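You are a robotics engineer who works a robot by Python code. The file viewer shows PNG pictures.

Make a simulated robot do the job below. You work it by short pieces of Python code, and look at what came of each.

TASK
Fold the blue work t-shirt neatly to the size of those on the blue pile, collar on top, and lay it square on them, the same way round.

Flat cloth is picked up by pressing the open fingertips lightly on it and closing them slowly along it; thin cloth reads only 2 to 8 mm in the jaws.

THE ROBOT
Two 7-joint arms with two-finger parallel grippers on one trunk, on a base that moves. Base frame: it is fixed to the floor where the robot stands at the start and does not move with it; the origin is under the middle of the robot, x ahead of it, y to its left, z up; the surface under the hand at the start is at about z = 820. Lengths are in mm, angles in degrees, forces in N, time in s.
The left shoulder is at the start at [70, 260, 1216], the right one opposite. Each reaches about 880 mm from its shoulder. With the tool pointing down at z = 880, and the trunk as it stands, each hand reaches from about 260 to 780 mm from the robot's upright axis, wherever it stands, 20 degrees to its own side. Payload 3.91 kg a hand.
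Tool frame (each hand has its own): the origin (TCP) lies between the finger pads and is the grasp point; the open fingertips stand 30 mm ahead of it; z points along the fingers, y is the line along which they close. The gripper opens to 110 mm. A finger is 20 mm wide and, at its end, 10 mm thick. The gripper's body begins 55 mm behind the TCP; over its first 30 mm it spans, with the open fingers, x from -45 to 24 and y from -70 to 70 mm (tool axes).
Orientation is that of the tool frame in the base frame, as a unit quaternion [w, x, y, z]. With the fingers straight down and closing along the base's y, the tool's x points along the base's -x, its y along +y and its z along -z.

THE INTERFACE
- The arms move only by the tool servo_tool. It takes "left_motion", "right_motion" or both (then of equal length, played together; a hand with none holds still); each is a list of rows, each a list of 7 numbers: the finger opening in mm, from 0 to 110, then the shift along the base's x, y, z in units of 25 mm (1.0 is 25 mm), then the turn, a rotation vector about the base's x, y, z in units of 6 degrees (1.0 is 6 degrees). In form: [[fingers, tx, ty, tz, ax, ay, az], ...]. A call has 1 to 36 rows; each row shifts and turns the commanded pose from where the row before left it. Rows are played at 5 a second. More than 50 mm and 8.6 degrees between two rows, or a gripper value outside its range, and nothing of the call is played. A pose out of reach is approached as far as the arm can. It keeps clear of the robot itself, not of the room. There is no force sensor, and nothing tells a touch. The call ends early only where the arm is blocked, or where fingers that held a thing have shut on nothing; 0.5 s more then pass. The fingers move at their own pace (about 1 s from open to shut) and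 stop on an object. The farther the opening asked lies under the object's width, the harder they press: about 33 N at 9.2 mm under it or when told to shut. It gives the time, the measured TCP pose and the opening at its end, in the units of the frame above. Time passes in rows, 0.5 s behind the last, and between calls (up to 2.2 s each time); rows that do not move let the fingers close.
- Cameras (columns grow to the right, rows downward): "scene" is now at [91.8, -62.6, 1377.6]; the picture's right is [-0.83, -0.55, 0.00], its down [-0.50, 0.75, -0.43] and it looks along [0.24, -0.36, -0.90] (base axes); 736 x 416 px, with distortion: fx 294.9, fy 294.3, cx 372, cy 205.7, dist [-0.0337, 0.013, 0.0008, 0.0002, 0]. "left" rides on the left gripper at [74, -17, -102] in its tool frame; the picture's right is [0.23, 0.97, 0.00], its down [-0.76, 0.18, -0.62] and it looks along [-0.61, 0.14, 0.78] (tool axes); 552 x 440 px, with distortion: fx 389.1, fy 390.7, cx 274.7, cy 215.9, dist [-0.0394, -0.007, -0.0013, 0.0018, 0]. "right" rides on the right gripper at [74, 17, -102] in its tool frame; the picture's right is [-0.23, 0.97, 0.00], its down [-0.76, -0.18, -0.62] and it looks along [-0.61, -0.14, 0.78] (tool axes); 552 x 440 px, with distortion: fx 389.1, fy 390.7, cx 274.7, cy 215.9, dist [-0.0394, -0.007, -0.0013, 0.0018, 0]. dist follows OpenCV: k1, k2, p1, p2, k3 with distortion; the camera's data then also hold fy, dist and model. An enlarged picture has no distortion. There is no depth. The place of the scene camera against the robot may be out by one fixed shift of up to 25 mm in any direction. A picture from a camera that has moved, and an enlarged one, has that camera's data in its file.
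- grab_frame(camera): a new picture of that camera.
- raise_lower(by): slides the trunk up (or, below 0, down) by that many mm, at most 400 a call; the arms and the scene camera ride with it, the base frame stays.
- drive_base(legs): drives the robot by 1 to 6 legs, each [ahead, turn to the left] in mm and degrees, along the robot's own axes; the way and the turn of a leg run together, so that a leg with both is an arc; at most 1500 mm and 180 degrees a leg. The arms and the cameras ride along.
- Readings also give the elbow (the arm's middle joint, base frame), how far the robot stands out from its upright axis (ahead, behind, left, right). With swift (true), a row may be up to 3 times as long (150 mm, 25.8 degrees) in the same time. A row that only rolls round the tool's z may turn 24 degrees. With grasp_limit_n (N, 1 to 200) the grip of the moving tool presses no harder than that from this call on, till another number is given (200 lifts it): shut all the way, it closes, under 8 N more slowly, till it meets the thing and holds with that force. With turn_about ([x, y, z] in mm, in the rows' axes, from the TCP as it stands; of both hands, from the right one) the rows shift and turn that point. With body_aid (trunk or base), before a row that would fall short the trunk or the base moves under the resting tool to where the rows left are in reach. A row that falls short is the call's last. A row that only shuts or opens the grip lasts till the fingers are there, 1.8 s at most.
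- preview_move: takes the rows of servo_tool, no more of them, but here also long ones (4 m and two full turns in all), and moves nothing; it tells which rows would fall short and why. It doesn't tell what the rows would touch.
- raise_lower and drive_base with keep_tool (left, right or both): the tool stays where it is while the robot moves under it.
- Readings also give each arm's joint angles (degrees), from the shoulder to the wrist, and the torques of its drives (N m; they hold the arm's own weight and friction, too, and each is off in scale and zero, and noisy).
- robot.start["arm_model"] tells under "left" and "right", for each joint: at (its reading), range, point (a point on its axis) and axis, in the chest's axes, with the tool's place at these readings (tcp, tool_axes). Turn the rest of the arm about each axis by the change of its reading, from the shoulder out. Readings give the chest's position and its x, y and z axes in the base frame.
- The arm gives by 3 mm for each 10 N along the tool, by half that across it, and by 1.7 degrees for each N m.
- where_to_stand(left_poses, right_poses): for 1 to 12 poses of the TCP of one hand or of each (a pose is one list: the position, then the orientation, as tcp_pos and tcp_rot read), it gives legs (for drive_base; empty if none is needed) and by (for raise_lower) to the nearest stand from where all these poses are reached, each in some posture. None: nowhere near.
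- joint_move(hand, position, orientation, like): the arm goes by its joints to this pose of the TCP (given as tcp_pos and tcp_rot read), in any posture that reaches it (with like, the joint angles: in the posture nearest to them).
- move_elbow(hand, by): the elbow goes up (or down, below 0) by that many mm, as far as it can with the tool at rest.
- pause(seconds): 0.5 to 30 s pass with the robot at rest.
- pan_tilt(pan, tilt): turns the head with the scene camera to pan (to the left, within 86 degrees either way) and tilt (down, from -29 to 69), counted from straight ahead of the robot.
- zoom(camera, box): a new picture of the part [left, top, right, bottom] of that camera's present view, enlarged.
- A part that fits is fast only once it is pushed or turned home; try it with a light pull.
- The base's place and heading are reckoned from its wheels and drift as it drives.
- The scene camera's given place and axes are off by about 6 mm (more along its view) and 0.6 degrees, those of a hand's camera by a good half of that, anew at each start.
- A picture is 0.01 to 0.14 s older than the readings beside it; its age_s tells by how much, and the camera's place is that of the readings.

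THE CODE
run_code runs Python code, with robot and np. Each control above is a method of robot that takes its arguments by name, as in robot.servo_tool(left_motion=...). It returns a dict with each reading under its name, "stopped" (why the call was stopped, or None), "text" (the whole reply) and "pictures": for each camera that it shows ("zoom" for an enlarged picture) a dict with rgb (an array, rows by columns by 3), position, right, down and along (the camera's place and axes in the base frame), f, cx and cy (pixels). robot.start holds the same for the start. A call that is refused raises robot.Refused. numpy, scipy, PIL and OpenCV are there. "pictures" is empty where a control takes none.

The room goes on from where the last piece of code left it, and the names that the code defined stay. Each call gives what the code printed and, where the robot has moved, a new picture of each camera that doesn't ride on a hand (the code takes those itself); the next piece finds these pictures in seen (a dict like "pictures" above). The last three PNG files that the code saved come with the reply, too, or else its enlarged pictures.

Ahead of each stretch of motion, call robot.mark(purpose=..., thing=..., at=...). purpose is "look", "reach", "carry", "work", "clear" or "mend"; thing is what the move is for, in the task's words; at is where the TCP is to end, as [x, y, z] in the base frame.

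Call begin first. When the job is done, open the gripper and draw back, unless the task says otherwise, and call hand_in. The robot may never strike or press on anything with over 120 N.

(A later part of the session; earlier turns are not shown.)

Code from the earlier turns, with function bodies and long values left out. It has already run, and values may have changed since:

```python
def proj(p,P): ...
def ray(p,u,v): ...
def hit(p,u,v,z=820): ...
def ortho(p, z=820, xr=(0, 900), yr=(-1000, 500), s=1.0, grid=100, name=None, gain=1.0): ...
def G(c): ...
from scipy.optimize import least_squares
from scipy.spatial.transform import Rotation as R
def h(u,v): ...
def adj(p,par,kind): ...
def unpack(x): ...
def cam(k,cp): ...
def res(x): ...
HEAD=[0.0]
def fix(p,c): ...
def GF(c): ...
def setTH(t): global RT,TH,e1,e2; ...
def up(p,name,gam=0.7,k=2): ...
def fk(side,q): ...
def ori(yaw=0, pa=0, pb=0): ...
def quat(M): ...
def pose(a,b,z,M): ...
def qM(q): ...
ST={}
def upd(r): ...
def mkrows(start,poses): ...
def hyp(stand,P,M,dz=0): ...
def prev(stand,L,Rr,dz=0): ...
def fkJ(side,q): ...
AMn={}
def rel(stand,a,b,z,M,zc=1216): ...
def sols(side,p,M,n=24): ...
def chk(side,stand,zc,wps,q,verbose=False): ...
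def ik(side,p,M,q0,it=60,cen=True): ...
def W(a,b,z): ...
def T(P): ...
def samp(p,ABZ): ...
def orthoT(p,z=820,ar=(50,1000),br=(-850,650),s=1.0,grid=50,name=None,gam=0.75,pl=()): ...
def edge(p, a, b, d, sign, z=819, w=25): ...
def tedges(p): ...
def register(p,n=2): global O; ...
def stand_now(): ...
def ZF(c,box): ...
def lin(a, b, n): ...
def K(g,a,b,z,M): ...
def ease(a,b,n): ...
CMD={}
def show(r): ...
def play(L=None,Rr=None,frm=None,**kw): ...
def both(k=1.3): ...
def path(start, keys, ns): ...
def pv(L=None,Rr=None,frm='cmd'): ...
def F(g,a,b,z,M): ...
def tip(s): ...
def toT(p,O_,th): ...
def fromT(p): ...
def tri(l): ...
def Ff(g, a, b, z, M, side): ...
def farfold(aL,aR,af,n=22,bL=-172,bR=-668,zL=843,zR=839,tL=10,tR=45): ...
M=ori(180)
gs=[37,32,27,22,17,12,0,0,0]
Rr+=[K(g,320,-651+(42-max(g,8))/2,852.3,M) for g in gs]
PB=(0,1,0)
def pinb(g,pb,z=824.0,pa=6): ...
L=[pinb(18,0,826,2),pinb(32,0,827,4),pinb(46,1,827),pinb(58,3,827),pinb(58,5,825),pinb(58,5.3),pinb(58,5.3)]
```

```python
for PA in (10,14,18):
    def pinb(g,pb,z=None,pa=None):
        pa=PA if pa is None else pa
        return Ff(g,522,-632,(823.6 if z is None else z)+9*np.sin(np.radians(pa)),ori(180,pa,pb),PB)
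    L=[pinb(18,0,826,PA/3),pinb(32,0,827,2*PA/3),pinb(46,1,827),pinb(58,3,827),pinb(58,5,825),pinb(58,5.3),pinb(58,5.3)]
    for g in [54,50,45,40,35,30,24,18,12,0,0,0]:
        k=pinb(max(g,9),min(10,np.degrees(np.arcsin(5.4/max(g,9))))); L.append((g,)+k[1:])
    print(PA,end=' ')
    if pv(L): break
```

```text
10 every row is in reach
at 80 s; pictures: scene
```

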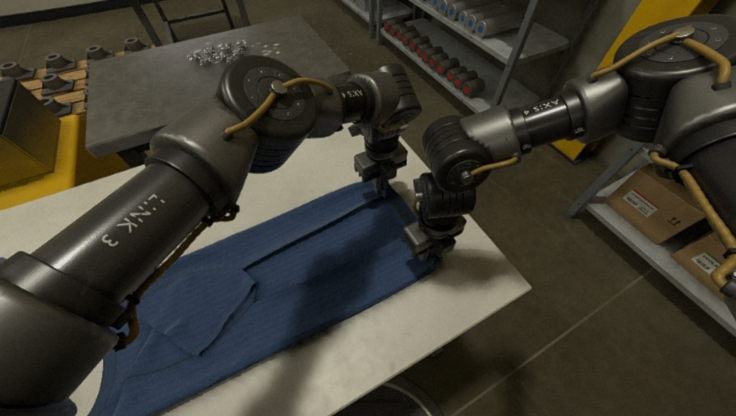

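```python
robot.mark(purpose="mend",thing="hem of the blue work t-shirt, gripped through all layers",at=[float(v) for v in L[-1][1]])
LG=L
r=play(LG[:6],None,frm='cmd'); a=GF('left'); up(a,'a.png')
```

```text
t 84.0 stopped None
left [ 516.3 -663.4  855.3] cmd [ 516.8 -663.6  851.9] grip 58.0 dir [0.17, 0.09, -0.98] q [63.9, -21.8, -25.0, 24.5, -61.2, -87.6, -60.6] tq [19.85, -4.88, 0.34, 5.59, -0.1, -0.08, -0.01]
right [ 319.7 -633.8  855.1] cmd [ 320.  -634.   852.3] grip 8.4 dir [0.01, -0.0, -1.0] q [93.5, 13.9, -117.0, 112.8, -64.4, -6.9, -21.6] tq [18.64, -1.15, 5.36, 0.56, 0.23, 0.18, 0.04]
stand [  -5.1 -327.7  -28.4 1215.7]
["left joints allow a turn about the tool's z of: [120.0, -10.0]"]
at 84 s; pictures: scene, a.png
```

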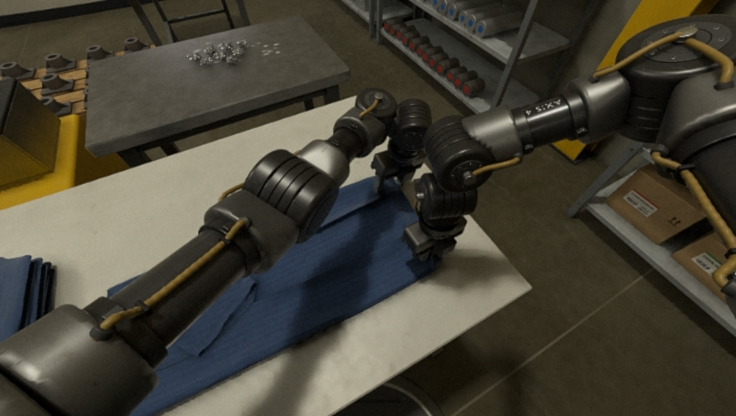

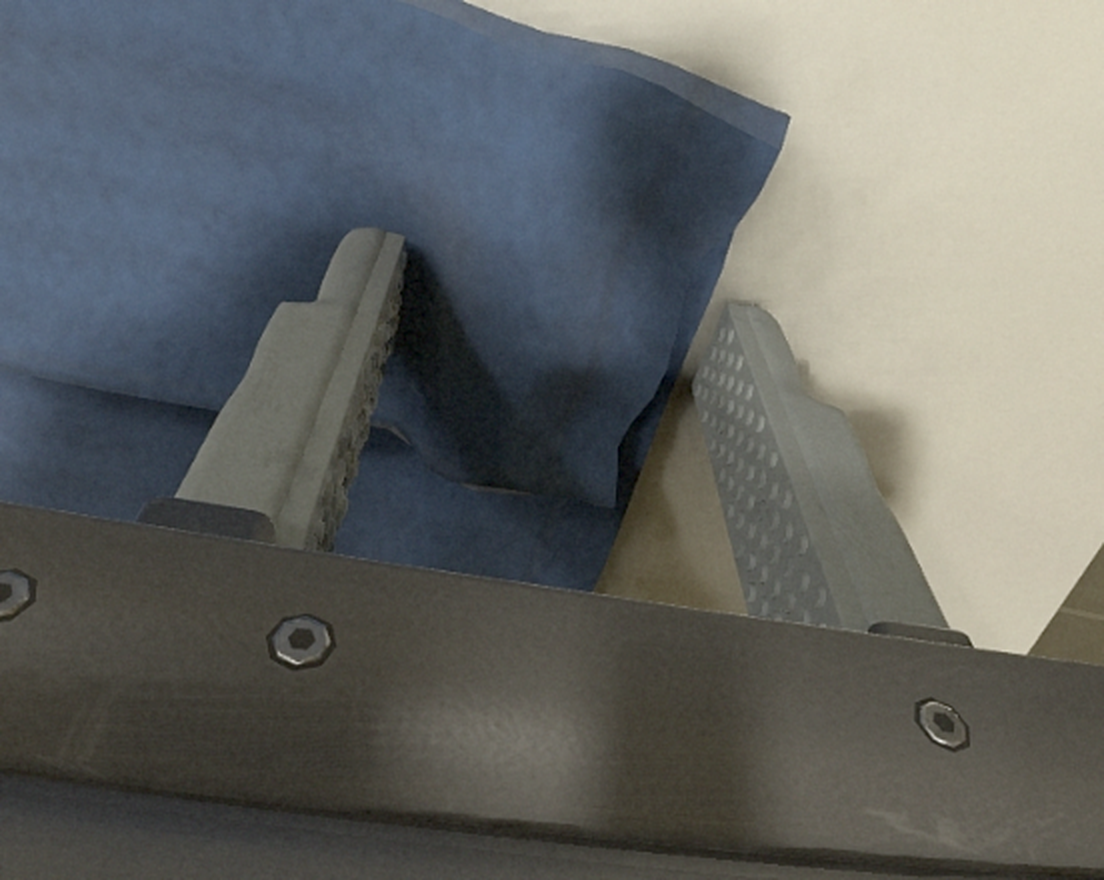

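```python
print(T(ST['r']['left_elbow']))
if pv(LG[7:]):
    r=play(LG[7:],None,frm='cmd'); _=both(); print(T(r['left_elbow']))
```

```text
[ 392.9 -421.1 1088. ]
every row is in reach
t 86.5 stopped None
left [ 516.  -641.9  855.1] cmd [ 516.8 -641.6  853.5] grip 7.8 dir [0.17, 0.17, -0.97] q [65.6, -22.0, -24.1, 20.2, -67.5, -90.5, -55.7] tq [21.28, -4.57, 0.52, 5.15, 0.05, -0.26, -0.01]
right [ 319.9 -634.1  855. ] cmd [ 320.  -634.   852.3] grip 8.4 dir [0.0, -0.0, -1.0] q [93.5, 13.9, -117.0, 112.8, -64.4, -6.8, -21.6] tq [19.23, -1.22, 5.15, 0.82, 0.11, 0.03, 0.06]
stand [  -4.7 -328.2  -28.4 1215.7]
["left joints allow a turn about the tool's z of: [120.0, -30.0]"]
[ 395.4 -423.7 1099. ]
at 87 s; pictures: scene, hands.png
```

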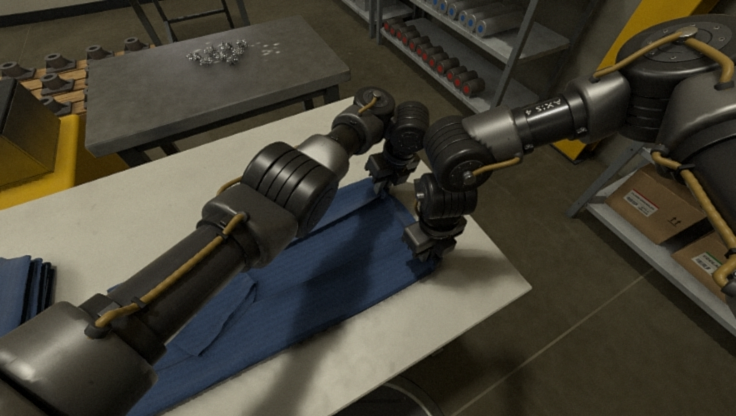

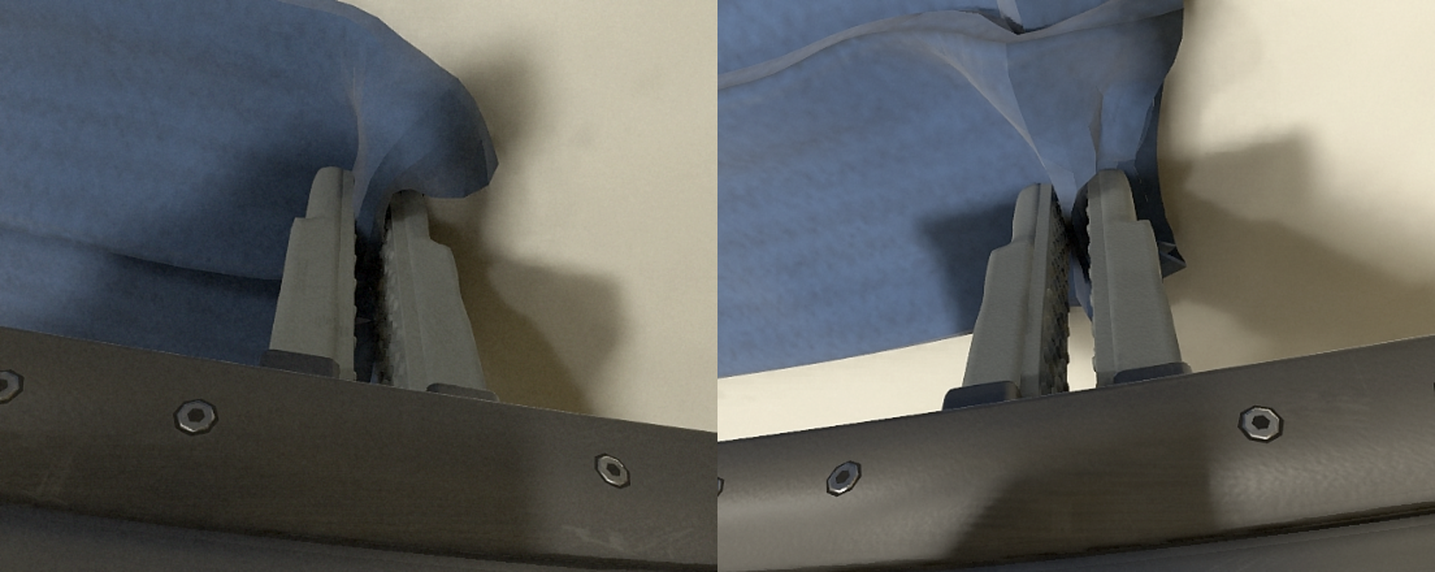

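```python
bf=-366
def hem(thd,tl=None):
    th=np.radians(thd); out=[]
    pb=np.interp(thd,[0,25,60,90,140,180],[0,6,0,-8,-22,-25])
    for a_,r_,pb0,pa0 in ((522,267,10,10),(320,265,0,0)):
        w=max(0,1-thd/35)
        out.append(F(0,a_,bf-r_*np.cos(th),826+0.8*r_*np.sin(th)+24*(thd/180)**2,ori(180,pa0*max(0,1-thd/70),pb+pb0*w)))
    return out
ths=[3,7,12,18,25,32,39,46,53,60,67,74,80,85,88]
L=[hem(t)[0] for t in ths]; Rr=[hem(t)[1] for t in ths]
pv(L,Rr)
q=ST['r']['left_joint angles']; sn=stand_now()
for k in L[::3]:
    P_,M_=hyp(tuple(sn[:3]),k[1],k[2]); q,e,mg,P=ik('left',P_-[0,0,1216],M_,q); print(q,round(e),round(mg),P[3])
```

```text
left hand would fall short: row 4, 5, 6, 7, 8, 9, 10, 11, 12, 13, 14, 15 (row 4: joint 2, 5 at its end (1 is at the shoulder); short by 20.0 mm and 1.0 degrees; another posture of the arm reaches the last pose; with body_aid the robot looks for a place from which the rows are in reach)
right hand would fall short: row 11, 12, 13, 14, 15 (row 11: the arm would meet the other arm; short by 27.0 mm and 2.0 degrees; the last pose is in reach with the trunk moved by -200.0 mm; with body_aid the robot looks for a place from which the rows are in reach)
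[ 65.6 -21.8 -19.6  21.5 -71.9 -94.4 -53.2] 0 1 [ 398.3  110.  -116.9]
[ 80.1 -23.  -25.8   4.4 -84.  -79.7 -42.5] 5 0 [412.6 100.1 -31.2]
[  82.6  -19.4   15.8    2.   -84.  -115.   -47.7] 47 0 [430.3 142.4 -16.4]
[  85.4  -12.9   22.2    2.   -84.  -115.   -54.9] 111 0 [442.4 187.6  -1.3]
[  85.9   -3.4   28.3    2.   -84.  -115.   -64.9] 178 0 [449.4 252.4   0.2]
at 87 s; pictures: scene
```

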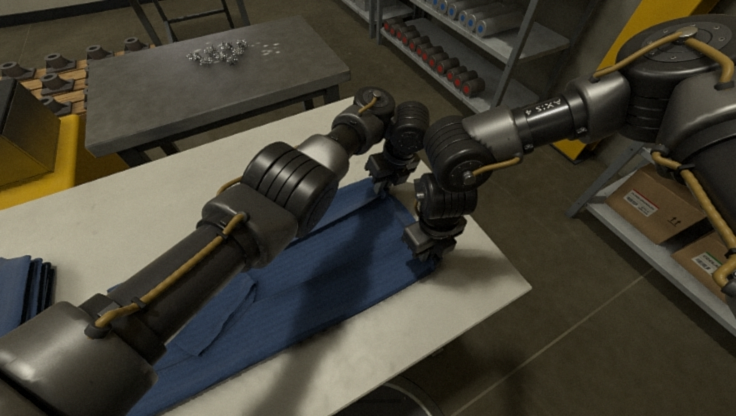

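```python
def swivel(side,k,q,j3s):
    P_,M_=hyp(tuple(sn[:3]),k[1],k[2]); P_=P_-[0,0,1216]; rg=AMn[side]['rg']; q=np.array(q,float)
    for j3 in j3s:
        def f(x):
            qq=np.r_[x[:2],j3,x[2:]]; p1,M1,P,J=fkJ(side,qq); return np.r_[p1-P_,200*R.from_matrix(M1@M_.T).as_rotvec()]
        x=least_squares(f,np.r_[q[:2],q[3:]]).x; q=np.r_[x[:2],j3,x[2:]]
        print(np.round(q),np.round(np.linalg.norm(f(x)),1),np.round(fkJ(side,q)[2][3]))
k1=F(0,522,-628,836,ori(180,10,2))
swivel('left',CMD['left'],ST['r']['left_joint angles'],range(-25,-140,-15)); print()
swivel('left',k1,ST['r']['left_joint angles'],range(-25,-140,-15))
```

```text
[ 66. -22. -25.  20. -67. -89. -56.] 0.0 [ 397.  107. -116.]
[ 75. -25. -40.   4. -67. -70. -53.] 0.0 [398.  82. -66.]
[ 79. -29. -55.  -6. -70. -52. -50.] 6.1 [385.  53. -44.]
[ 79. -29. -70.  -1. -77. -39. -40.] 11.0 [382.  50. -52.]
[ 79. -29. -85.   4. -81. -24. -31.] 13.1 [380.  50. -58.]
[  80.  -29. -100.    9.  -83.  -10.  -24.] 13.2 [380.  51. -62.]
[  81.  -29. -115.   14.  -81.    5.  -17.] 11.9 [380.  51. -62.]
[  83.  -30. -130.   19.  -77.   20.   -9.] 8.9 [381.  51. -59.]

[ 64. -18. -25.  30. -92. -84. -32.] 0.0 [ 402.  130. -130.]
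[ 68. -17. -40.  29. -92. -69. -27.] 0.0 [ 409.  133. -112.]
[ 71. -16. -55.  30. -91. -53. -22.] 0.0 [414. 134. -97.]
[ 75. -15. -70.  33. -89. -38. -17.] 0.0 [418. 134. -82.]
[ 79. -15. -85.  37. -86. -23. -11.] 0.0 [422. 135. -66.]
[  84.  -15. -100.   42.  -81.   -8.   -4.] 0.0 [425. 135. -46.]
[  89.  -16. -115.   48.  -73.    5.    4.] 0.0 [426. 131. -21.]
[  94.  -18. -130.   54.  -62.   17.   15.] 0.0 [423. 122.   7.]
at 87 s; pictures: none, as the robot has not moved
```

```python
def swiv(side,k,q,j3s):
    P_,M_=hyp(tuple(sn[:3]),k[1],k[2]); P_=P_-[0,0,1216]; rg=AMn[side]['rg']; q=np.array(q,float); out=[]
    for j3 in j3s:
        def f(x):
            qq=np.r_[x[:2],j3,x[2:]]; p1,M1,P,J=fkJ(side,qq); return np.r_[p1-P_,200*R.from_matrix(M1@M_.T).as_rotvec()]
        x=least_squares(f,np.r_[q[:2],q[3:]]).x; q=np.r_[x[:2],j3,x[2:]]
        out.append((np.linalg.norm(f(x)),np.minimum(q-rg[:,0],rg[:,1]-q).min(),fkJ(side,q)[2][3][2],q))
    return out
for pa in (10,16,22,30):
    s=''
    for pb in (10,5,0,-8,-16):
        o=swiv('left',F(0,522,-628,838,ori(180,pa,pb)),ST['r']['left_joint angles'],range(-25,-135,-15))
        s+=' | pb%d e%.0f m%.0f z%.0f'%(pb,max(x[0] for x in o),min(x[1] for x in o),min(x[2] for x in o))
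    print(pa,s)
```

```text
10  | pb10 e8 m-8 z-100 | pb5 e0 m-4 z-117 | pb0 e0 m-11 z-136 | pb-8 e0 m-18 z-169 | pb-16 e0 m-16 z-204
16  | pb10 e0 m-6 z-125 | pb5 e0 m-9 z-137 | pb0 e0 m-15 z-152 | pb-8 e0 m-21 z-182 | pb-16 e0 m-18 z-217
22  | pb10 e0 m-5 z-150 | pb5 e0 m-12 z-155 | pb0 e0 m-18 z-166 | pb-8 e0 m-24 z-194 | pb-16 e0 m-16 z-233
30  | pb10 e4 m-9 z-184 | pb5 e0 m-15 z-193 | pb0 e0 m-21 z-184 | pb-8 e0 m-29 z-205 | pb-16 e0 m-135 z-189
at 87 s; pictures: none, as the robot has not moved
```

```python
def swiv(side,k,q,j3s,zc=1216,st=None):
    P_,M_=hyp(tuple(sn[:3]) if st is None else st,k[1],k[2]); P_=P_-[0,0,zc]; rg=AMn[side]['rg']; q=np.array(q,float); out=[]
    for j3 in j3s:
        def f(x):
            qq=np.r_[x[:2],j3,x[2:]]; p1,M1,P,J=fkJ(side,qq); return np.r_[p1-P_,200*R.from_matrix(M1@M_.T).as_rotvec()]
        x=least_squares(f,np.r_[q[:2],q[3:]]).x; q=np.r_[x[:2],j3,x[2:]]
        out.append((np.linalg.norm(f(x)),np.minimum(q-rg[:,0],rg[:,1]-q).min(),fkJ(side,q)[2][3][2],q))
    return out
for zc in (1216,1260,1300,1340,1400):
    s=''
    for b_,z_,pb in ((-630,830,7),(-626,835,4),(-620,840,2),(-610,845,0),(-590,850,0),(-560,860,0),(-520,880,0)):
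        o=swiv('left',F(0,522,b_,z_,ori(180,10,pb)),ST['r']['left_joint angles'],range(-25,-135,-15),zc)
        s+=' | b%d e%.0f m%.0f'%(b_,max(x[0] for x in o),min(x[1] for x in o))
    print(zc,s)
```

```text
1216  | b-630 e1 m-5 | b-626 e0 m-6 | b-620 e0 m-13 | b-610 e0 m-23 | b-590 e0 m-36 | b-560 e0 m-57 | b-520 e0 m-80
1260  | b-630 e6 m-6 | b-626 e0 m2 | b-620 e0 m-2 | b-610 e0 m-9 | b-590 e0 m-22 | b-560 e0 m-43 | b-520 e0 m-74
1300  | b-630 e12 m-5 | b-626 e4 m-8 | b-620 e0 m4 | b-610 e0 m2 | b-590 e0 m-6 | b-560 e0 m-26 | b-520 e0 m-57
1340  | b-630 e87 m-65 | b-626 e77 m-66 | b-620 e69 m-68 | b-610 e57 m-69 | b-590 e0 m6 | b-560 e0 m-6 | b-520 e0 m-37
1400  | b-630 e35 m-4 | b-626 e24 m-3 | b-620 e14 m-2 | b-610 e3 m-1 | b-590 e83 m-65 | b-560 e51 m-67 | b-520 e0 m-2
at 87 s; pictures: none, as the robot has not moved
```

```python
import time,re
t0=time.time()
def pvt(L=None,Rr=None):
    a={s+'_motion':mkrows(CMD[s],l) for s,l in (('left',L),('right',Rr)) if l}
    return robot.preview_move(**a)['text']
good=[]
for pa in (0,5,10,16):
  for mode in range(4):
    pbs={0:[10,10,10,10,8,5],1:[8,7,6,5,4,2],2:[6,3,0,0,0,0],3:[12,14,16,16,14,10]}[mode]
    seq=[F(0,522,b_,z_,ori(180,pa if i else (pa+10)/2,pb)) for i,((b_,z_),pb) in enumerate(zip([(-633,830),(-631,838),(-628,850),(-625,868),(-620,892),(-608,916)],pbs))]
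    seq+=[hem(t)[0] for t in (32,46,60)]
    t=pvt(seq); print(pa,mode,t[:110])
print(time.time()-t0)
```

```text
0 0 left hand would fall short: row 6, 7, 8, 9 (row 6: joint 4, 5 at its end (1 is at the shoulder); short by 23.0
0 1 left hand would fall short: row 5, 6, 7, 8, 9 (row 5: joint 2, 5, 6 at its end (1 is at the shoulder); short b
0 2 left hand would fall short: row 3, 4, 5, 6, 7, 8, 9 (row 3: the arm would meet the robot's body; short by 3.0 
0 3 left hand would fall short: row 3, 7, 8, 9 (row 3: the arm would meet the robot's body; short by 7.0 mm and 1.
5 0 left hand would fall short: row 5, 6, 7, 8, 9 (row 5: joint 2, 5 at its end (1 is at the shoulder); short by 1
5 1 left hand would fall short: row 4, 5, 6, 7, 8, 9 (row 4: the arm would meet the robot's body; short by 10.0 mm
5 2 left hand would fall short: row 3, 4, 5, 6, 7, 8, 9 (row 3: the arm would meet the robot's body; short by 10.0
5 3 left hand would fall short: row 3, 4, 6, 7, 8, 9 (row 3: the arm would meet the robot's body; short by 13.0 mm
10 0 left hand would fall short: row 5, 6, 7, 8, 9 (row 5: joint 2, 5 at its end (1 is at the shoulder); short by 2
10 1 left hand would fall short: row 3, 4, 5, 6, 7, 8, 9 (row 3: the arm would meet the robot's body; short by 5.0 
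10 2 left hand would fall short: row 3, 4, 5, 6, 7, 8, 9 (row 3: the arm would meet the robot's body; short by 15.0
10 3 left hand would fall short: row 2, 3, 4, 5, 6, 7, 8, 9 (row 2: the arm would meet the robot's body; short by 4
16 0 left hand would fall short: row 3, 4, 5, 6, 7, 8, 9 (row 3: the arm would meet the robot's body; short by 6.0 
16 1 left hand would fall short: row 3, 4, 5, 6, 7, 8, 9 (row 3: the arm would meet the robot's body; short by 14.0
16 2 left hand would fall short: row 2, 3, 4, 5, 6, 7, 8, 9 (row 2: the arm would meet the robot's body; short by 6
16 3 left hand would fall short: row 2, 3, 4, 5, 6, 7, 8, 9 (row 2: the arm would meet the robot's body; short by 7
1.2593235969543457
at 87 s; pictures: scene
```

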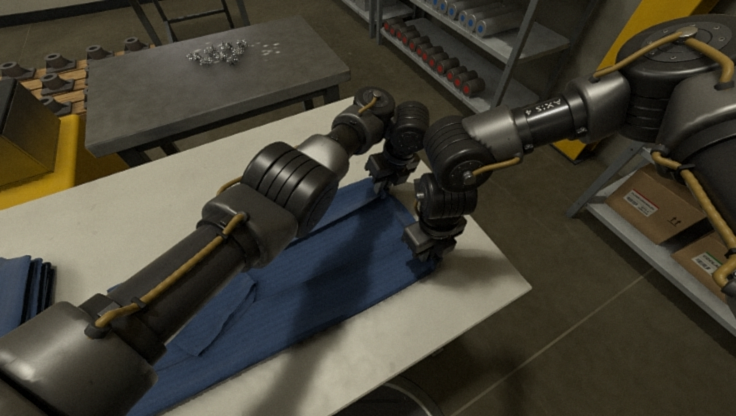

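```python
q0=ST['r']['left_joint angles']
for name,k in (('here',CMD['left']),('pb4',F(0,522,-630,830,ori(180,10,4))),('b-615',F(0,522,-615,840,ori(180,10,4)))):
  print(name)
  for hd in (-28.4,-33,-38,-44):
    s=''
    for zc in (1216,1260,1300,1340,1380):
        o=swiv('left',k,q0,range(-25,-135,-18),zc,(sn[0],sn[1],hd))
        s+=' | %d e%.0f m0 %.0f m%.0f'%(zc,max(x[0] for x in o),o[0][1],min(x[1] for x in o))
    print(hd,s)
```

```text
here
-28.4  | 1216 e13 m0 1 m-7 | 1260 e18 m0 3 m-7 | 1300 e25 m0 4 m-6 | 1340 e33 m0 -7 m-7 | 1380 e43 m0 -5 m-5
-33  | 1216 e1 m0 0 m-2 | 1260 e6 m0 7 m-6 | 1300 e13 m0 8 m-4 | 1340 e21 m0 9 m-2 | 1380 e31 m0 -2 m-2
-38  | 1216 e0 m0 -16 m-16 | 1260 e0 m0 -3 m-4 | 1300 e0 m0 13 m6 | 1340 e8 m0 14 m0 | 1380 e87 m0 12 m-68
-44  | 1216 e0 m0 -36 m-36 | 1260 e0 m0 -22 m-22 | 1300 e0 m0 -7 m-7 | 1340 e0 m0 13 m4 | 1380 e67 m0 20 m-71
pb4
-28.4  | 1216 e0 m0 -2 m-3 | 1260 e0 m0 6 m0 | 1300 e8 m0 7 m-5 | 1340 e83 m0 6 m-68 | 1380 e22 m0 -3 m-3
-33  | 1216 e0 m0 -16 m-16 | 1260 e0 m0 -2 m-4 | 1300 e0 m0 11 m6 | 1340 e67 m0 12 m-71 | 1380 e9 m0 2 m0
-38  | 1216 e0 m0 -32 m-32 | 1260 e0 m0 -18 m-18 | 1300 e0 m0 -1 m-3 | 1340 e0 m0 17 m8 | 1380 e71 m0 16 m-70
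-44  | 1216 e0 m0 -51 m-51 | 1260 e0 m0 -35 m-35 | 1300 e0 m0 -19 m-19 | 1340 e0 m0 1 m-2 | 1380 e0 m0 23 m10
b-615
-28.4  | 1216 e0 m0 -13 m-13 | 1260 e0 m0 1 m-2 | 1300 e0 m0 8 m3 | 1340 e14 m0 9 m-6 | 1380 e11 m0 -2 m-3
-33  | 1216 e0 m0 -28 m-28 | 1260 e0 m0 -14 m-14 | 1300 e0 m0 2 m-1 | 1340 e0 m0 13 m9 | 1380 e73 m0 13 m-68
-38  | 1216 e0 m0 -44 m-44 | 1260 e0 m0 -30 m-30 | 1300 e0 m0 -14 m-14 | 1340 e0 m0 7 m1 | 1380 e56 m0 18 m-71
-44  | 1216 e0 m0 -63 m-63 | 1260 e0 m0 -47 m-47 | 1300 e0 m0 -31 m-31 | 1340 e0 m0 -12 m-12 | 1380 e0 m0 11 m5
at 87 s; pictures: none, as the robot has not moved
```

```python
for name,k in (('here',CMD['left']),('pb4',F(0,522,-630,830,ori(180,10,4)))):
    for zc in (1260,1280,1300,1320,1340):
        o=swiv('left',k,q0,[-25,-15,-5],zc); print(name,zc,[(round(x[0]),round(x[1])) for x in o],np.round(o[0][3]))
for zc in (1290,1310,1330):
    s=''
    for b_ in (-622,-616,-610,-604,-598,-592):
        o=swiv('left',F(0,522,b_,842,ori(180,10,4)),q0,range(-25,-135,-15),zc); s+=' | b%d e%.0f m%.0f'%(b_,max(x[0] for x in o),min(x[1] for x in o))
    print(zc,s)
```

```text
here 1260 [(4, 3), (25, 3), (42, 2)] [ 54. -20. -25.  35. -43. -96. -79.]
here 1280 [(12, 4), (35, 4), (52, 2)] [ 52. -19. -25.  35. -39. -94. -83.]
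here 1300 [(20, 4), (44, 5), (63, 3)] [ 51. -19. -25.  34. -34. -91. -89.]
here 1320 [(0, -9), (5, -10), (13, -10)] [  65.  -31.  -25.   -7.    7.  -66. -121.]
here 1340 [(3, -7), (11, -9), (18, -10)] [  58.  -30.  -25.    2.   17.  -68. -131.]
pb4 1260 [(0, 6), (11, 5), (27, 3)] [ 56. -17. -25.  35. -68. -89. -55.]
pb4 1280 [(0, 6), (21, 5), (38, 3)] [ 50. -17. -25.  42. -52. -92. -71.]
pb4 1300 [(8, 7), (30, 6), (49, 4)] [ 46. -16. -25.  45. -41. -92. -82.]
pb4 1320 [(15, 7), (39, 7), (59, 5)] [ 45. -16. -25.  44. -34. -89. -89.]
pb4 1340 [(22, 6), (47, 7), (69, 7)] [  44.  -17.  -25.   41.  -23.  -86. -100.]
1290  | b-622 e0 m2 | b-616 e0 m3 | b-610 e0 m3 | b-604 e0 m0 | b-598 e0 m-2 | b-592 e0 m-4
1310  | b-622 e4 m-2 | b-616 e1 m2 | b-610 e0 m4 | b-604 e0 m5 | b-598 e0 m4 | b-592 e0 m2
1330  | b-622 e12 m-4 | b-616 e10 m-8 | b-610 e8 m2 | b-604 e5 m4 | b-598 e3 m5 | b-592 e1 m6
at 87 s; pictures: none, as the robot has not moved
```

```python
L=path(CMD['left'],[F(0,522,-629,831,ori(180,10,4))],[2]); Rr=path(CMD['right'],[F(0,320,-629,831,ori(180,0,0))],[2])
if pv(L,Rr):
    robot.mark(purpose="mend",thing="left arm's posture, holding the hem",at=[float(v) for v in L[-1][1]])
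    r=play(L,Rr,frm='cmd')
    r=upd(robot.raise_lower(by=65,keep_tool='both')); show(r); print(T(r['left_elbow']))
    CMD['left']=ST['left']; CMD['right']=ST['right']
    for pre in ([],[(-624,836),(-620,840),(-616,846)],[(-622,836),(-614,840),(-606,846)]):
        seq=[F(0,522,b_,z_,ori(180,10,4)) for b_,z_ in pre]+[hem(t)[0] for t in (12,18,25,32,46,60)]
        print(pvt(seq)[:200])
```

```text
every row is in reach
t 87.5 stopped None
left [ 516.4 -631.6  860.6] cmd [ 516.8 -631.1  860.5] grip 7.6 dir [0.17, 0.07, -0.98] q [58.5, -20.5, -11.7, 33.8, -82.9, -100.7, -46.0] tq [22.37, -4.91, -0.19, 6.72, -0.04, -0.22, 0.06]
right [ 320.1 -629.4  861.1] cmd [ 320. -629.  861.] grip 8.2 dir [-0.0, 0.0, -1.0] q [94.1, 13.3, -116.4, 113.4, -64.9, -6.2, -20.6] tq [22.05, -0.24, 6.96, 0.46, -0.1, -0.07, 0.0]
stand [  -4.2 -329.   -28.4 1216.6]
["left joints allow a turn about the tool's z of: [120.0, 0.0]", "right joints allow a turn about the tool's z of: [190.0, -160.0]"]
t 89.1 stopped None
left [ 517.2 -630.7  860.2] cmd [ 516.8 -631.1  860.5] grip 7.6 dir [0.17, 0.07, -0.98] q [55.0, -16.4, -29.5, 34.6, -64.6, -85.0, -57.1] tq [22.05, -5.81, 1.38, 6.64, 0.04, -0.34, 0.06]
right [ 319.9 -629.1  860.7] cmd [ 320. -629.  861.] grip 8.2 dir [-0.0, 0.0, -1.0] q [87.1, 11.9, -120.7, 106.7, -60.4, -11.4, -25.7] tq [22.96, -0.43, 6.61, 1.37, -0.29, 0.02, 0.12]
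stand [  -4.1 -328.7  -28.4 1280.1]
[ 396.  -386.8 1096. ]
left hand would fall short: row 3, 4, 5, 6 (row 3: the arm would meet the robot's body; short by 11.0 mm and 0.0 degrees; another posture of the arm reaches the last pose; with body_aid the robot look
left hand would fall short: row 6, 7, 8, 9 (row 6: the arm would meet the robot's body; short by 11.0 mm and 0.0 degrees; another posture of the arm reaches the last pose; with body_aid the robot look
left hand would fall short: row 6, 7, 8, 9 (row 6: the arm would meet the robot's body; short by 11.0 mm and 0.0 degrees; another posture of the arm reaches the last pose; with body_aid the robot look
at 89 s; pictures: scene
```

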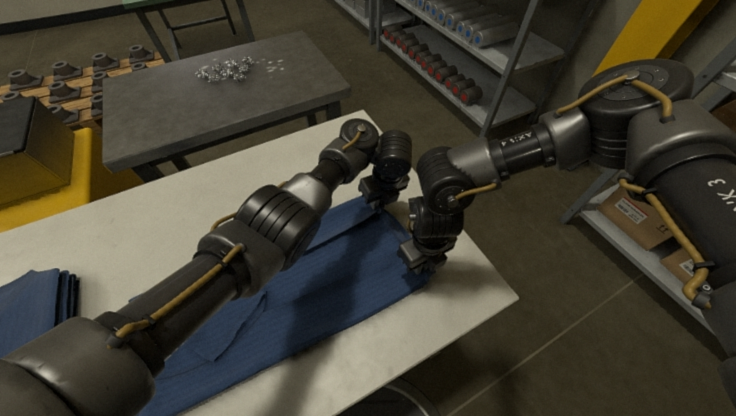

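```python
q0=ST['r']['left_joint angles']; best=[]
for b_ in (-629,-626,-623,-620,-617):
    o=swiv('left',F(0,522,b_,838,ori(180,10,4)),q0,range(-30,-135,-10),1280); best.append((min(x[1] for x in o)-max(x[0] for x in o),b_)); 
print(best); b_=max(best)[1]
L=path(CMD['left'],[F(0,522,b_,838,ori(180,10,4))],[2]); Rr=path(CMD['right'],[F(0,320,b_,838,ori(180,0,2))],[2])
if pv(L,Rr):
    r=play(L,Rr)
    r=upd(robot.move_elbow(hand='left',by=180)); show(r); print(T(r['left_elbow'])); print(r['text'][-300:])
```

```text
[(np.float64(-0.8993636880893073), -629), (np.float64(1.0749409249875361), -626), (np.float64(1.9129700841903214), -623), (np.float64(2.6839619453043535), -620), (np.float64(3.386830913020903), -617)]
every row is in reach
t 90.0 stopped None
left [ 516.4 -619.5  867.3] cmd [ 516.8 -619.1  867.5] grip 7.6 dir [0.17, 0.07, -0.98] q [53.5, -16.0, -24.9, 38.0, -72.1, -89.5, -52.3] tq [22.19, -5.98, 0.71, 6.26, 0.14, -0.18, -0.03]
right [ 320.4 -617.5  868.2] cmd [ 320. -618.  868.] grip 8.2 dir [-0.0, 0.03, -1.0] q [87.4, 11.8, -119.5, 107.6, -60.2, -10.3, -25.0] tq [22.03, -0.79, 6.6, 1.15, -0.08, -0.07, 0.0]
stand [  -4.  -328.7  -28.4 1280. ]
["left joints allow a turn about the tool's z of: [140.0, -220.0]", "right joints allow a turn about the tool's z of: [200.0, -150.0]"]
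t 92.6 stopped None
left [ 516.3 -620.   868.1] cmd [ 516.8 -619.1  867.5] grip 7.6 dir [0.17, 0.07, -0.98] q [83.8, -19.5, -127.8, 42.5, -65.4, 11.7, 6.2] tq [22.35, -0.58, 3.0, -2.53, -0.38, -0.34, 0.0]
right [ 320.3 -617.8  868.2] cmd [ 320. -618.  868.] grip 8.2 dir [-0.0, 0.03, -1.0] q [87.3, 11.8, -119.5, 107.5, -60.2, -10.3, -25.1] tq [21.81, -0.91, 6.8, 1.13, -0.02, -0.08, 0.05]
stand [  -4.3 -328.8  -28.4 1280.8]
[ 413.7 -428.1 1224. ]
 1248.0]
trunk travel left (down, up): [-791.0, 149.0]
robot x, y, heading: [-87.3, -324.8, -40.2]
stands out: [660.0, 280.0, 330.0, 380.0]
chest position: [-86.2, -325.1, 1280.8]
chest axes: [[0.7651, -0.6439, -0.0001], [0.6439, 0.7651, 0.0003], [-0.0001, -0.0003, 1.0]]
head pan, tilt: [-0.1, 55.0]
at 93 s; pictures: scene
```

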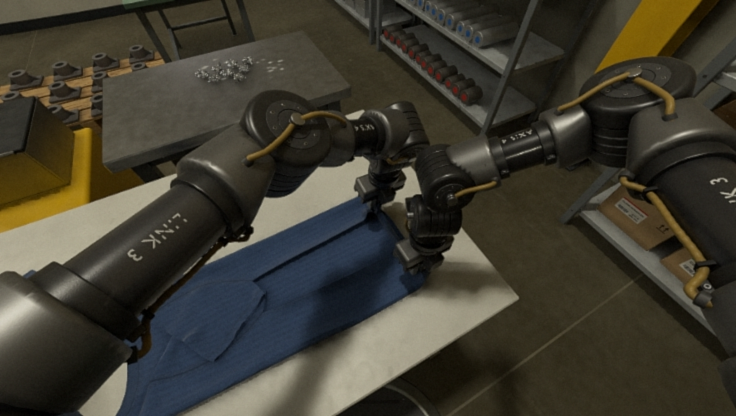

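```python
CMD['left']=ST['left']; CMD['right']=ST['right']
def hem(thd):
    th=np.radians(thd); out=[]
    pb=np.interp(thd,[0,25,60,90,140,180],[3,3,0,-6,-18,-22])
    for a_,r_,pa0 in ((522,267,10),(320,265,0)):
        out.append(F(0,a_,bf-r_*np.cos(th)+12*max(0,1-thd/50),826+0.8*r_*np.sin(th)+24*(thd/180)**2,ori(180,pa0*max(0,1-thd/90),pb)))
    return out
ths=[7,13,20,27,34,42,50,58,66,74,81,87,91]
L=[hem(t)[0] for t in ths]; Rr=[hem(t)[1] for t in ths]
pv(L,Rr)
sn=stand_now()
def hypprev(st,Ls,Rs,dz=0):
    # preview poses as they would lie from another stand
    sn_=stand_now(); Rz=R.from_euler('z',sn_[2]-st[2],degrees=True).as_matrix()
    def tr(k): return (k[0],W(sn_[0],sn_[1],0)+Rz@(k[1]-W(st[0],st[1],0))-[0,0,dz],Rz@k[2])
    return pvt([tr(k) for k in Ls],[tr(k) for k in Rs])
for hd in (0,10,20,30):
    tt=[91,105,120,135,150,165,180]
    print(hd,hypprev((sn[0],sn[1],hd),L[:4]*0+[hem(t)[0] for t in tt],[hem(t)[1] for t in tt]))
```

```text
right hand would fall short: row 12, 13 (row 12: the arm would meet the robot's body; short by 9.0 mm and 0.0 degrees; the last pose is in reach with the trunk moved by -300.0 mm; with body_aid the robot looks for a place from which the rows are in reach)
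0 right hand would fall short: row 3, 4, 5, 6, 7 (row 3: joint 2, 5 at its end (1 is at the shoulder); short by 17.0 mm and 1.0 degrees; no clear posture reaches the last pose from here; with body_aid the robot looks for a place from which the rows are in reach)
10 right hand would fall short: row 4, 5, 6, 7 (row 4: joint 2, 5 at its end (1 is at the shoulder); short by 27.0 mm and 2.0 degrees; no clear posture reaches the last pose from here; with body_aid the robot looks for a place from which the rows are in reach)
20 left hand would fall short: row 1, 2 (row 1: joint 2, 5 at its end (1 is at the shoulder); short by 100.0 mm and 16.0 degrees; another posture of the arm reaches the last pose; with body_aid the robot looks for a place from which the rows are in reach)
right hand would fall short: row 1, 5, 6, 7 (row 1: joint 4 at its end (1 is at the shoulder); short by 21.0 mm and 4.0 degrees; no clear posture reaches the last pose from here; it does with the tool turned by [-6.0, -28.0, 8.0] degrees about the base axes; with body_aid the robot looks for a place from which the rows are in reach)
30 left hand would fall short: row 1, 2, 3, 7 (row 1: joint 2, 5 at its end (1 is at the shoulder); short by 236.0 mm and 37.0 degrees; another posture of the arm reaches the last pose; with body_aid the robot looks for a place from which the rows are in reach)
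right hand would fall short: row 1, 2, 6 (row 1: joint 4 at its end (1 is at the shoulder); short by 87.0 mm and 19.0 degrees; the last pose is in reach with the trunk moved by -550.0 mm; with body_aid the robot looks for a place from which the rows are in reach)
at 93 s; pictures: scene
```

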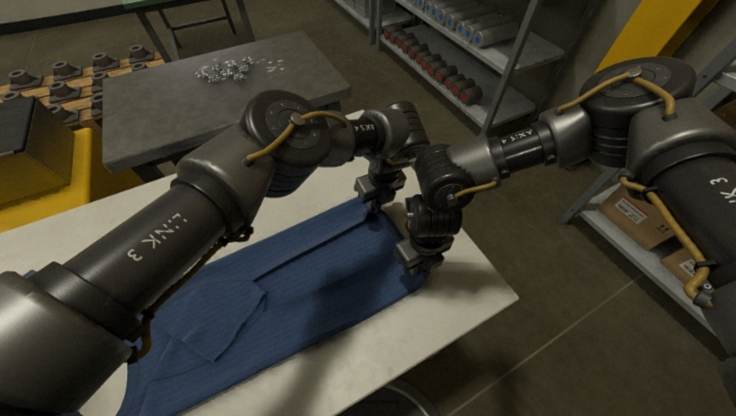

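```python
def legpath(st,legs,n=4):
    a0,b0,hd=st[:3]; out=[]
    for d,ph in legs:
        for i in range(n):
            m=np.radians(hd+ph/n/2); a0+=d/n*np.cos(m); b0+=d/n*np.sin(m); hd+=ph/n; out.append((a0,b0,hd))
    return out
def trs(k,st,dz=0):
    sn_=stand_now(); Rz=R.from_euler('z',sn_[2]-st[2],degrees=True).as_matrix()
    return (k[0],W(sn_[0],sn_[1],0)+Rz@(k[1]-W(st[0],st[1],0))-[0,0,dz],Rz@k[2])
def short(t): return re.sub(r'; (with body_aid|another|no clear|the last|it does)[^\n]*','',t).replace(' (1 is at the shoulder)','').replace(' hand would fall short','').replace('\n',' || ')
def hem(thd,pbe=-10):
    th=np.radians(thd); out=[]
    pb=np.interp(thd,[0,25,60,90,140,180],[3,3,0,-3,pbe*0.8,pbe])
    for a_,r_,pa0 in ((522,267,10),(320,265,0)):
        out.append(F(0,a_,bf-r_*np.cos(th)+12*max(0,1-thd/50),826+0.75*r_*np.sin(th)+24*(thd/180)**2,ori(180,pa0*max(0,1-thd/120),pb)))
    return out
for th1 in (80,):
  for d,ph in ((-100,35),(-100,45),(-150,35),(-150,45),(-200,35),(-200,45),(-120,55)):
    for pbe in (0,-15):
        A=[hem(t,pbe) for t in np.linspace(10,th1,7)]; sts=legpath(sn,[(d,ph)],6)
        A+=[[trs(k,s) for k in hem(th1,pbe)] for s in sts]
        A+=[[trs(k,sts[-1]) for k in hem(t,pbe)] for t in np.linspace(th1+12,180,8)]
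        print(th1,d,ph,pbe,np.round(sts[-1]),short(pvt([x[0] for x in A],[x[1] for x in A])))
```

```text
80 -100 35 0 [-101. -310.    7.] left: row 12, 13, 14, 15, 20, 21 (row 12: joint 2 at its end; short by 20.0 mm and 2.0 degrees || right: row 20, 21 (row 20: joint 2, 5 at its end; short by 11.0 mm and 0.0 degrees
80 -100 35 -15 [-101. -310.    7.] left: row 12, 13, 14 (row 12: joint 2 at its end; short by 20.0 mm and 2.0 degrees || right: row 18, 19, 20, 21 (row 18: joint 2, 5 at its end; short by 18.0 mm and 1.0 degrees
80 -100 45 0 [-101. -319.   17.] left: row 11, 12, 13, 14, 15, 16, 17, 21 (row 11: joint 2 at its end; short by 11.0 mm and 1.0 degrees || right: row 16, 17, 18, 19, 20, 21 (row 16: the arm would meet the other arm; short by 40.0 mm and 0.0 degrees
80 -100 45 -15 [-101. -319.   17.] left: row 11, 12, 13, 14, 15, 16, 20 (row 11: joint 2 at its end; short by 11.0 mm and 1.0 degrees || right: row 16, 17, 18, 19, 20, 21 (row 16: the arm would meet the other arm; short by 56.0 mm and 2.0 degrees
80 -150 35 0 [-149. -301.    7.] left: row 12, 13, 14, 15, 16, 17, 21 (row 12: joint 2 at its end; short by 55.0 mm and 5.0 degrees || right: row 15, 16, 17, 18, 19, 20, 21 (row 15: the arm would meet the other arm; short by 50.0 mm and 0.0 degrees
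80 -150 35 -15 [-149. -301.    7.] left: row 12, 13, 14, 15, 16 (row 12: joint 2 at its end; short by 55.0 mm and 5.0 degrees || right: row 15, 16, 17, 18, 19, 20, 21 (row 15: the arm would meet the other arm; short by 54.0 mm and 2.0 degrees
80 -150 45 0 [-150. -314.   17.] left: row 11, 12, 13, 14, 15, 16, 17, 18, 19, 20, 21 (row 11: joint 2 at its end; short by 40.0 mm and 4.0 degrees || right: row 16, 17, 18, 19, 20, 21 (row 16: the arm would meet the other arm; short by 57.0 mm and 0.0 degrees
80 -150 45 -15 [-150. -314.   17.] left: row 11, 12, 13, 14, 15, 16, 17, 18, 19, 20, 21 (row 11: joint 2 at its end; short by 40.0 mm and 4.0 degrees || right: row 15, 16, 17, 18, 19, 20, 21 (row 15: the arm would meet the other arm; short by 13.0 mm and 1.0 degrees
80 -200 35 0 [-198. -292.    7.] left: row 11, 12, 13, 14, 15, 16, 17, 18, 19, 20, 21 (row 11: joint 2, 3 at its end; short by 14.0 mm and 1.0 degrees || right: row 15, 16, 17, 18, 19, 20, 21 (row 15: the arm would meet the other arm; short by 50.0 mm and 0.0 degrees
80 -200 35 -15 [-198. -292.    7.] left: row 11, 12, 13, 14, 15, 16, 17, 18, 19, 20, 21 (row 11: joint 2, 3 at its end; short by 14.0 mm and 1.0 degrees || right: row 15, 16, 17, 18, 19, 20, 21 (row 15: the arm would meet the other arm; short by 54.0 mm and 2.0 degrees
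80 -200 45 0 [-198. -309.   17.] left: row 11, 12, 13, 14, 15, 16, 17, 18, 19, 20, 21 (row 11: the arm would meet the robot's body; short by 68.0 mm and 6.0 degrees || right: row 16, 17, 18, 19, 20, 21 (row 16: the arm would meet the other arm; short by 49.0 mm and 0.0 degrees
80 -200 45 -15 [-198. -309.   17.] left: row 11, 12, 13, 14, 15, 16, 17, 18, 19, 20, 21 (row 11: the arm would meet the robot's body; short by 68.0 mm and 6.0 degrees || right: row 15, 16, 17, 18, 19, 20, 21 (row 15: the arm would meet the other arm; short by 7.0 mm and 0.0 degrees
80 -120 55 0 [-120. -327.   27.] left: row 11, 12, 13, 14, 15, 16, 17, 18, 19, 20, 21 (row 11: joint 2 at its end; short by 78.0 mm and 8.0 degrees || right: row 17, 18, 19, 20, 21 (row 17: the arm would meet the other arm; short by 50.0 mm and 0.0 degrees
80 -120 55 -15 [-120. -327.   27.] left: row 11, 12, 13, 14, 15, 16, 17, 18, 19, 20, 21 (row 11: joint 2 at its end; short by 78.0 mm and 8.0 degrees || right: row 16, 17, 18, 19, 20, 21 (row 16: the arm would meet the other arm; short by 21.0 mm and 1.0 degrees
at 93 s; pictures: scene
```

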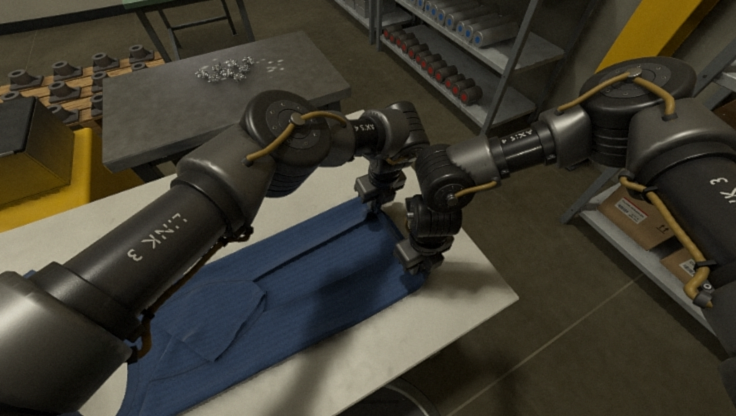

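```python
def hem(thd,pl=-22,pr=10,pae=0):
    th=np.radians(thd); out=[]
    pbs=(np.interp(thd,[0,25,80,180],[3,0,pl,pl]),np.interp(thd,[0,25,80,180],[3,5,pr,pr]))
    for a_,r_,pa,pb in ((522,267,np.interp(thd,[0,90,180],[10,pae,pae]),pbs[0]),(320,265,0,pbs[1])):
        out.append(F(0,a_,bf-r_*np.cos(th)+12*max(0,1-thd/50),826+0.75*r_*np.sin(th)+24*(thd/180)**2,ori(180,pa,pb)))
    return out
for th1 in (85,):
  for legs in ([(-60,30)],[(-60,38)],[(-100,28)],[(-100,35)],[(-90,0),(0,28)],[(-120,0),(0,24)],[(-60,0),(0,35)]):
    for pl,pr,pae in ((-22,0,0),(-22,10,0),(-30,18,5)):
        A=[hem(t,pl,pr,pae) for t in np.linspace(10,th1,7)]; sts=legpath(sn,legs,6//len(legs))
        A+=[[trs(k,s) for k in hem(th1,pl,pr,pae)] for s in sts]
        A+=[[trs(k,sts[-1]) for k in hem(t,pl,pr,pae)] for t in np.linspace(th1+12,180,8)]
        print(legs,pl,pr,pae,np.round(sts[-1]),short(pvt([x[0] for x in A],[x[1] for x in A])))
```

```text
[(-60, 30)] -22 0 0 [ -62. -315.    2.] right: row 19, 20, 21 (row 19: joint 2, 5 at its end; short by 43.0 mm and 0.0 degrees
[(-60, 30)] -22 10 0 [ -62. -315.    2.] every row is in reach
[(-60, 30)] -30 18 5 [ -62. -315.    2.] every row is in reach
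[(-60, 38)] -22 0 0 [ -62. -319.   10.] right: row 21 (row 21: joint 2, 5 at its end; short by 5.0 mm and 0.0 degrees
[(-60, 38)] -22 10 0 [ -62. -319.   10.] every row is in reach
[(-60, 38)] -30 18 5 [ -62. -319.   10.] every row is in reach
[(-100, 28)] -22 0 0 [-100. -304.   -0.] right: row 19, 20, 21 (row 19: joint 2, 5 at its end; short by 44.0 mm and 0.0 degrees
[(-100, 28)] -22 10 0 [-100. -304.   -0.] right: row 21 (row 21: joint 2 at its end; short by 19.0 mm and 0.0 degrees
[(-100, 28)] -30 18 5 [-100. -304.   -0.] every row is in reach
[(-100, 35)] -22 0 0 [-101. -310.    7.] right: row 20, 21 (row 20: joint 2, 5 at its end; short by 10.0 mm and 0.0 degrees
[(-100, 35)] -22 10 0 [-101. -310.    7.] every row is in reach
[(-100, 35)] -30 18 5 [-101. -310.    7.] every row is in reach
[(-90, 0), (0, 28)] -22 0 0 [ -83. -286.   -0.] right: row 19, 20, 21 (row 19: joint 2, 5 at its end; short by 19.0 mm and 0.0 degrees
[(-90, 0), (0, 28)] -22 10 0 [ -83. -286.   -0.] every row is in reach
[(-90, 0), (0, 28)] -30 18 5 [ -83. -286.   -0.] every row is in reach
[(-120, 0), (0, 24)] -22 0 0 [-110. -272.   -4.] right: row 19, 20, 21 (row 19: joint 2, 5 at its end; short by 43.0 mm and 0.0 degrees
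[(-120, 0), (0, 24)] -22 10 0 [-110. -272.   -4.] right: row 21 (row 21: the arm would meet the robot's body; short by 11.0 mm and 0.0 degrees
[(-120, 0), (0, 24)] -30 18 5 [-110. -272.   -4.] every row is in reach
[(-60, 0), (0, 35)] -22 0 0 [ -57. -300.    7.] right: row 21 (row 21: joint 2, 5 at its end; short by 18.0 mm and 0.0 degrees
[(-60, 0), (0, 35)] -22 10 0 [ -57. -300.    7.] every row is in reach
[(-60, 0), (0, 35)] -30 18 5 [ -57. -300.    7.] every row is in reach
at 93 s; pictures: scene
```

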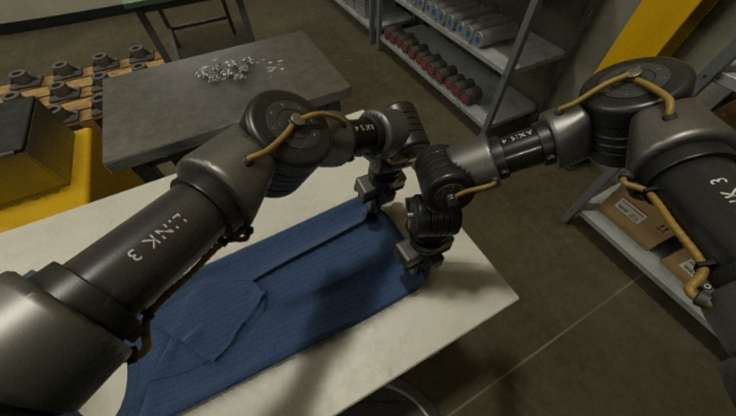

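```python
HP=(-25,12,2)
ths=[7,13,20,27,34,42,50,58,66,74,81,86,89]
L=[hem(t,*HP)[0] for t in ths]; Rr=[hem(t,*HP)[1] for t in ths]
if pv(L,Rr):
    robot.mark(purpose="work",thing="hem of the blue work t-shirt, folded up to the shoulders",at=[float(v) for v in hem(180,*HP)[0][1]])
    r=play(L,Rr,frm='cmd'); p=GF('scene'); up(p,'a.png',0.6)
    if r['stopped'] is None and min(ST['left'][0],ST['right'][0])>6:
        r=upd(robot.drive_base(legs=[[-60,37]],keep_tool='both')); HEAD[0]=r['robot x, y, heading'][2]
        p=GF('scene'); show(r); register(p); show(r); up(p,'b.png',0.6); _=both()
```

```text
every row is in reach
t 95.9 stopped None
left [ 521.1 -357.8 1059.1] cmd [ 520.9 -358.  1059.3] grip 7.0 dir [0.04, -0.43, -0.9] q [102.3, 50.8, -103.4, 126.6, -58.4, -4.0, 14.0] tq [17.19, -2.31, 7.22, -0.64, 0.75, -0.17, 0.04]
right [ 319.6 -376.8 1060. ] cmd [ 320.  -376.9 1059.9] grip 8.0 dir [0.0, 0.21, -0.98] q [104.7, -11.9, -96.0, 113.0, -63.7, 7.9, 8.8] tq [18.13, 2.82, 7.85, -0.7, 0.44, -0.18, 0.01]
stand [  -3.8 -328.4  -28.4 1281.6]
["left joints allow a turn about the tool's z of: [180.0, -150.0]", "right joints allow a turn about the tool's z of: [160.0, -180.0]"]
t 102.5 stopped None
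left [ 521.9 -363.3 1059. ] cmd [ 520.9 -358.  1059.3] grip 7.0 dir [0.03, -0.43, -0.9] q [99.2, -7.0, -104.9, 64.5, -53.9, 23.1, -18.0] tq [22.84, 1.97, 6.67, -1.7, 0.93, 0.05, -0.02]
right [ 320.7 -380.4 1059.7] cmd [ 320.  -376.9 1059.9] grip 8.0 dir [0.01, 0.21, -0.98] q [105.9, 25.1, -101.0, 138.5, -66.3, -0.1, 31.8] tq [19.32, -1.22, 6.68, -0.69, 0.32, -0.15, 0.06]
stand [ -61.2 -318.2    8.1 1280.1]
reg [-4.4 -0.1  0. ] -12.34 15 15 26 med 0.34
t 102.5 stopped None
left [ 516.1 -363.6 1059. ] cmd [ 515.1 -358.3 1059.3] grip 7.0 dir [0.03, -0.43, -0.9] q [99.2, -7.0, -104.9, 64.5, -53.9, 23.1, -18.0] tq [22.84, 1.97, 6.67, -1.7, 0.93, 0.05, -0.02]
right [ 315.1 -382.9 1059.7] cmd [ 314.4 -379.4 1059.9] grip 8.0 dir [0.0, 0.21, -0.98] q [105.9, 25.1, -101.0, 138.5, -66.3, -0.1, 31.8] tq [19.32, -1.22, 6.68, -0.69, 0.32, -0.15, 0.06]
stand [ -67.5 -325.1    8.7 1280.1]
at 103 s; pictures: scene, a.png, b.png, hands.png
```

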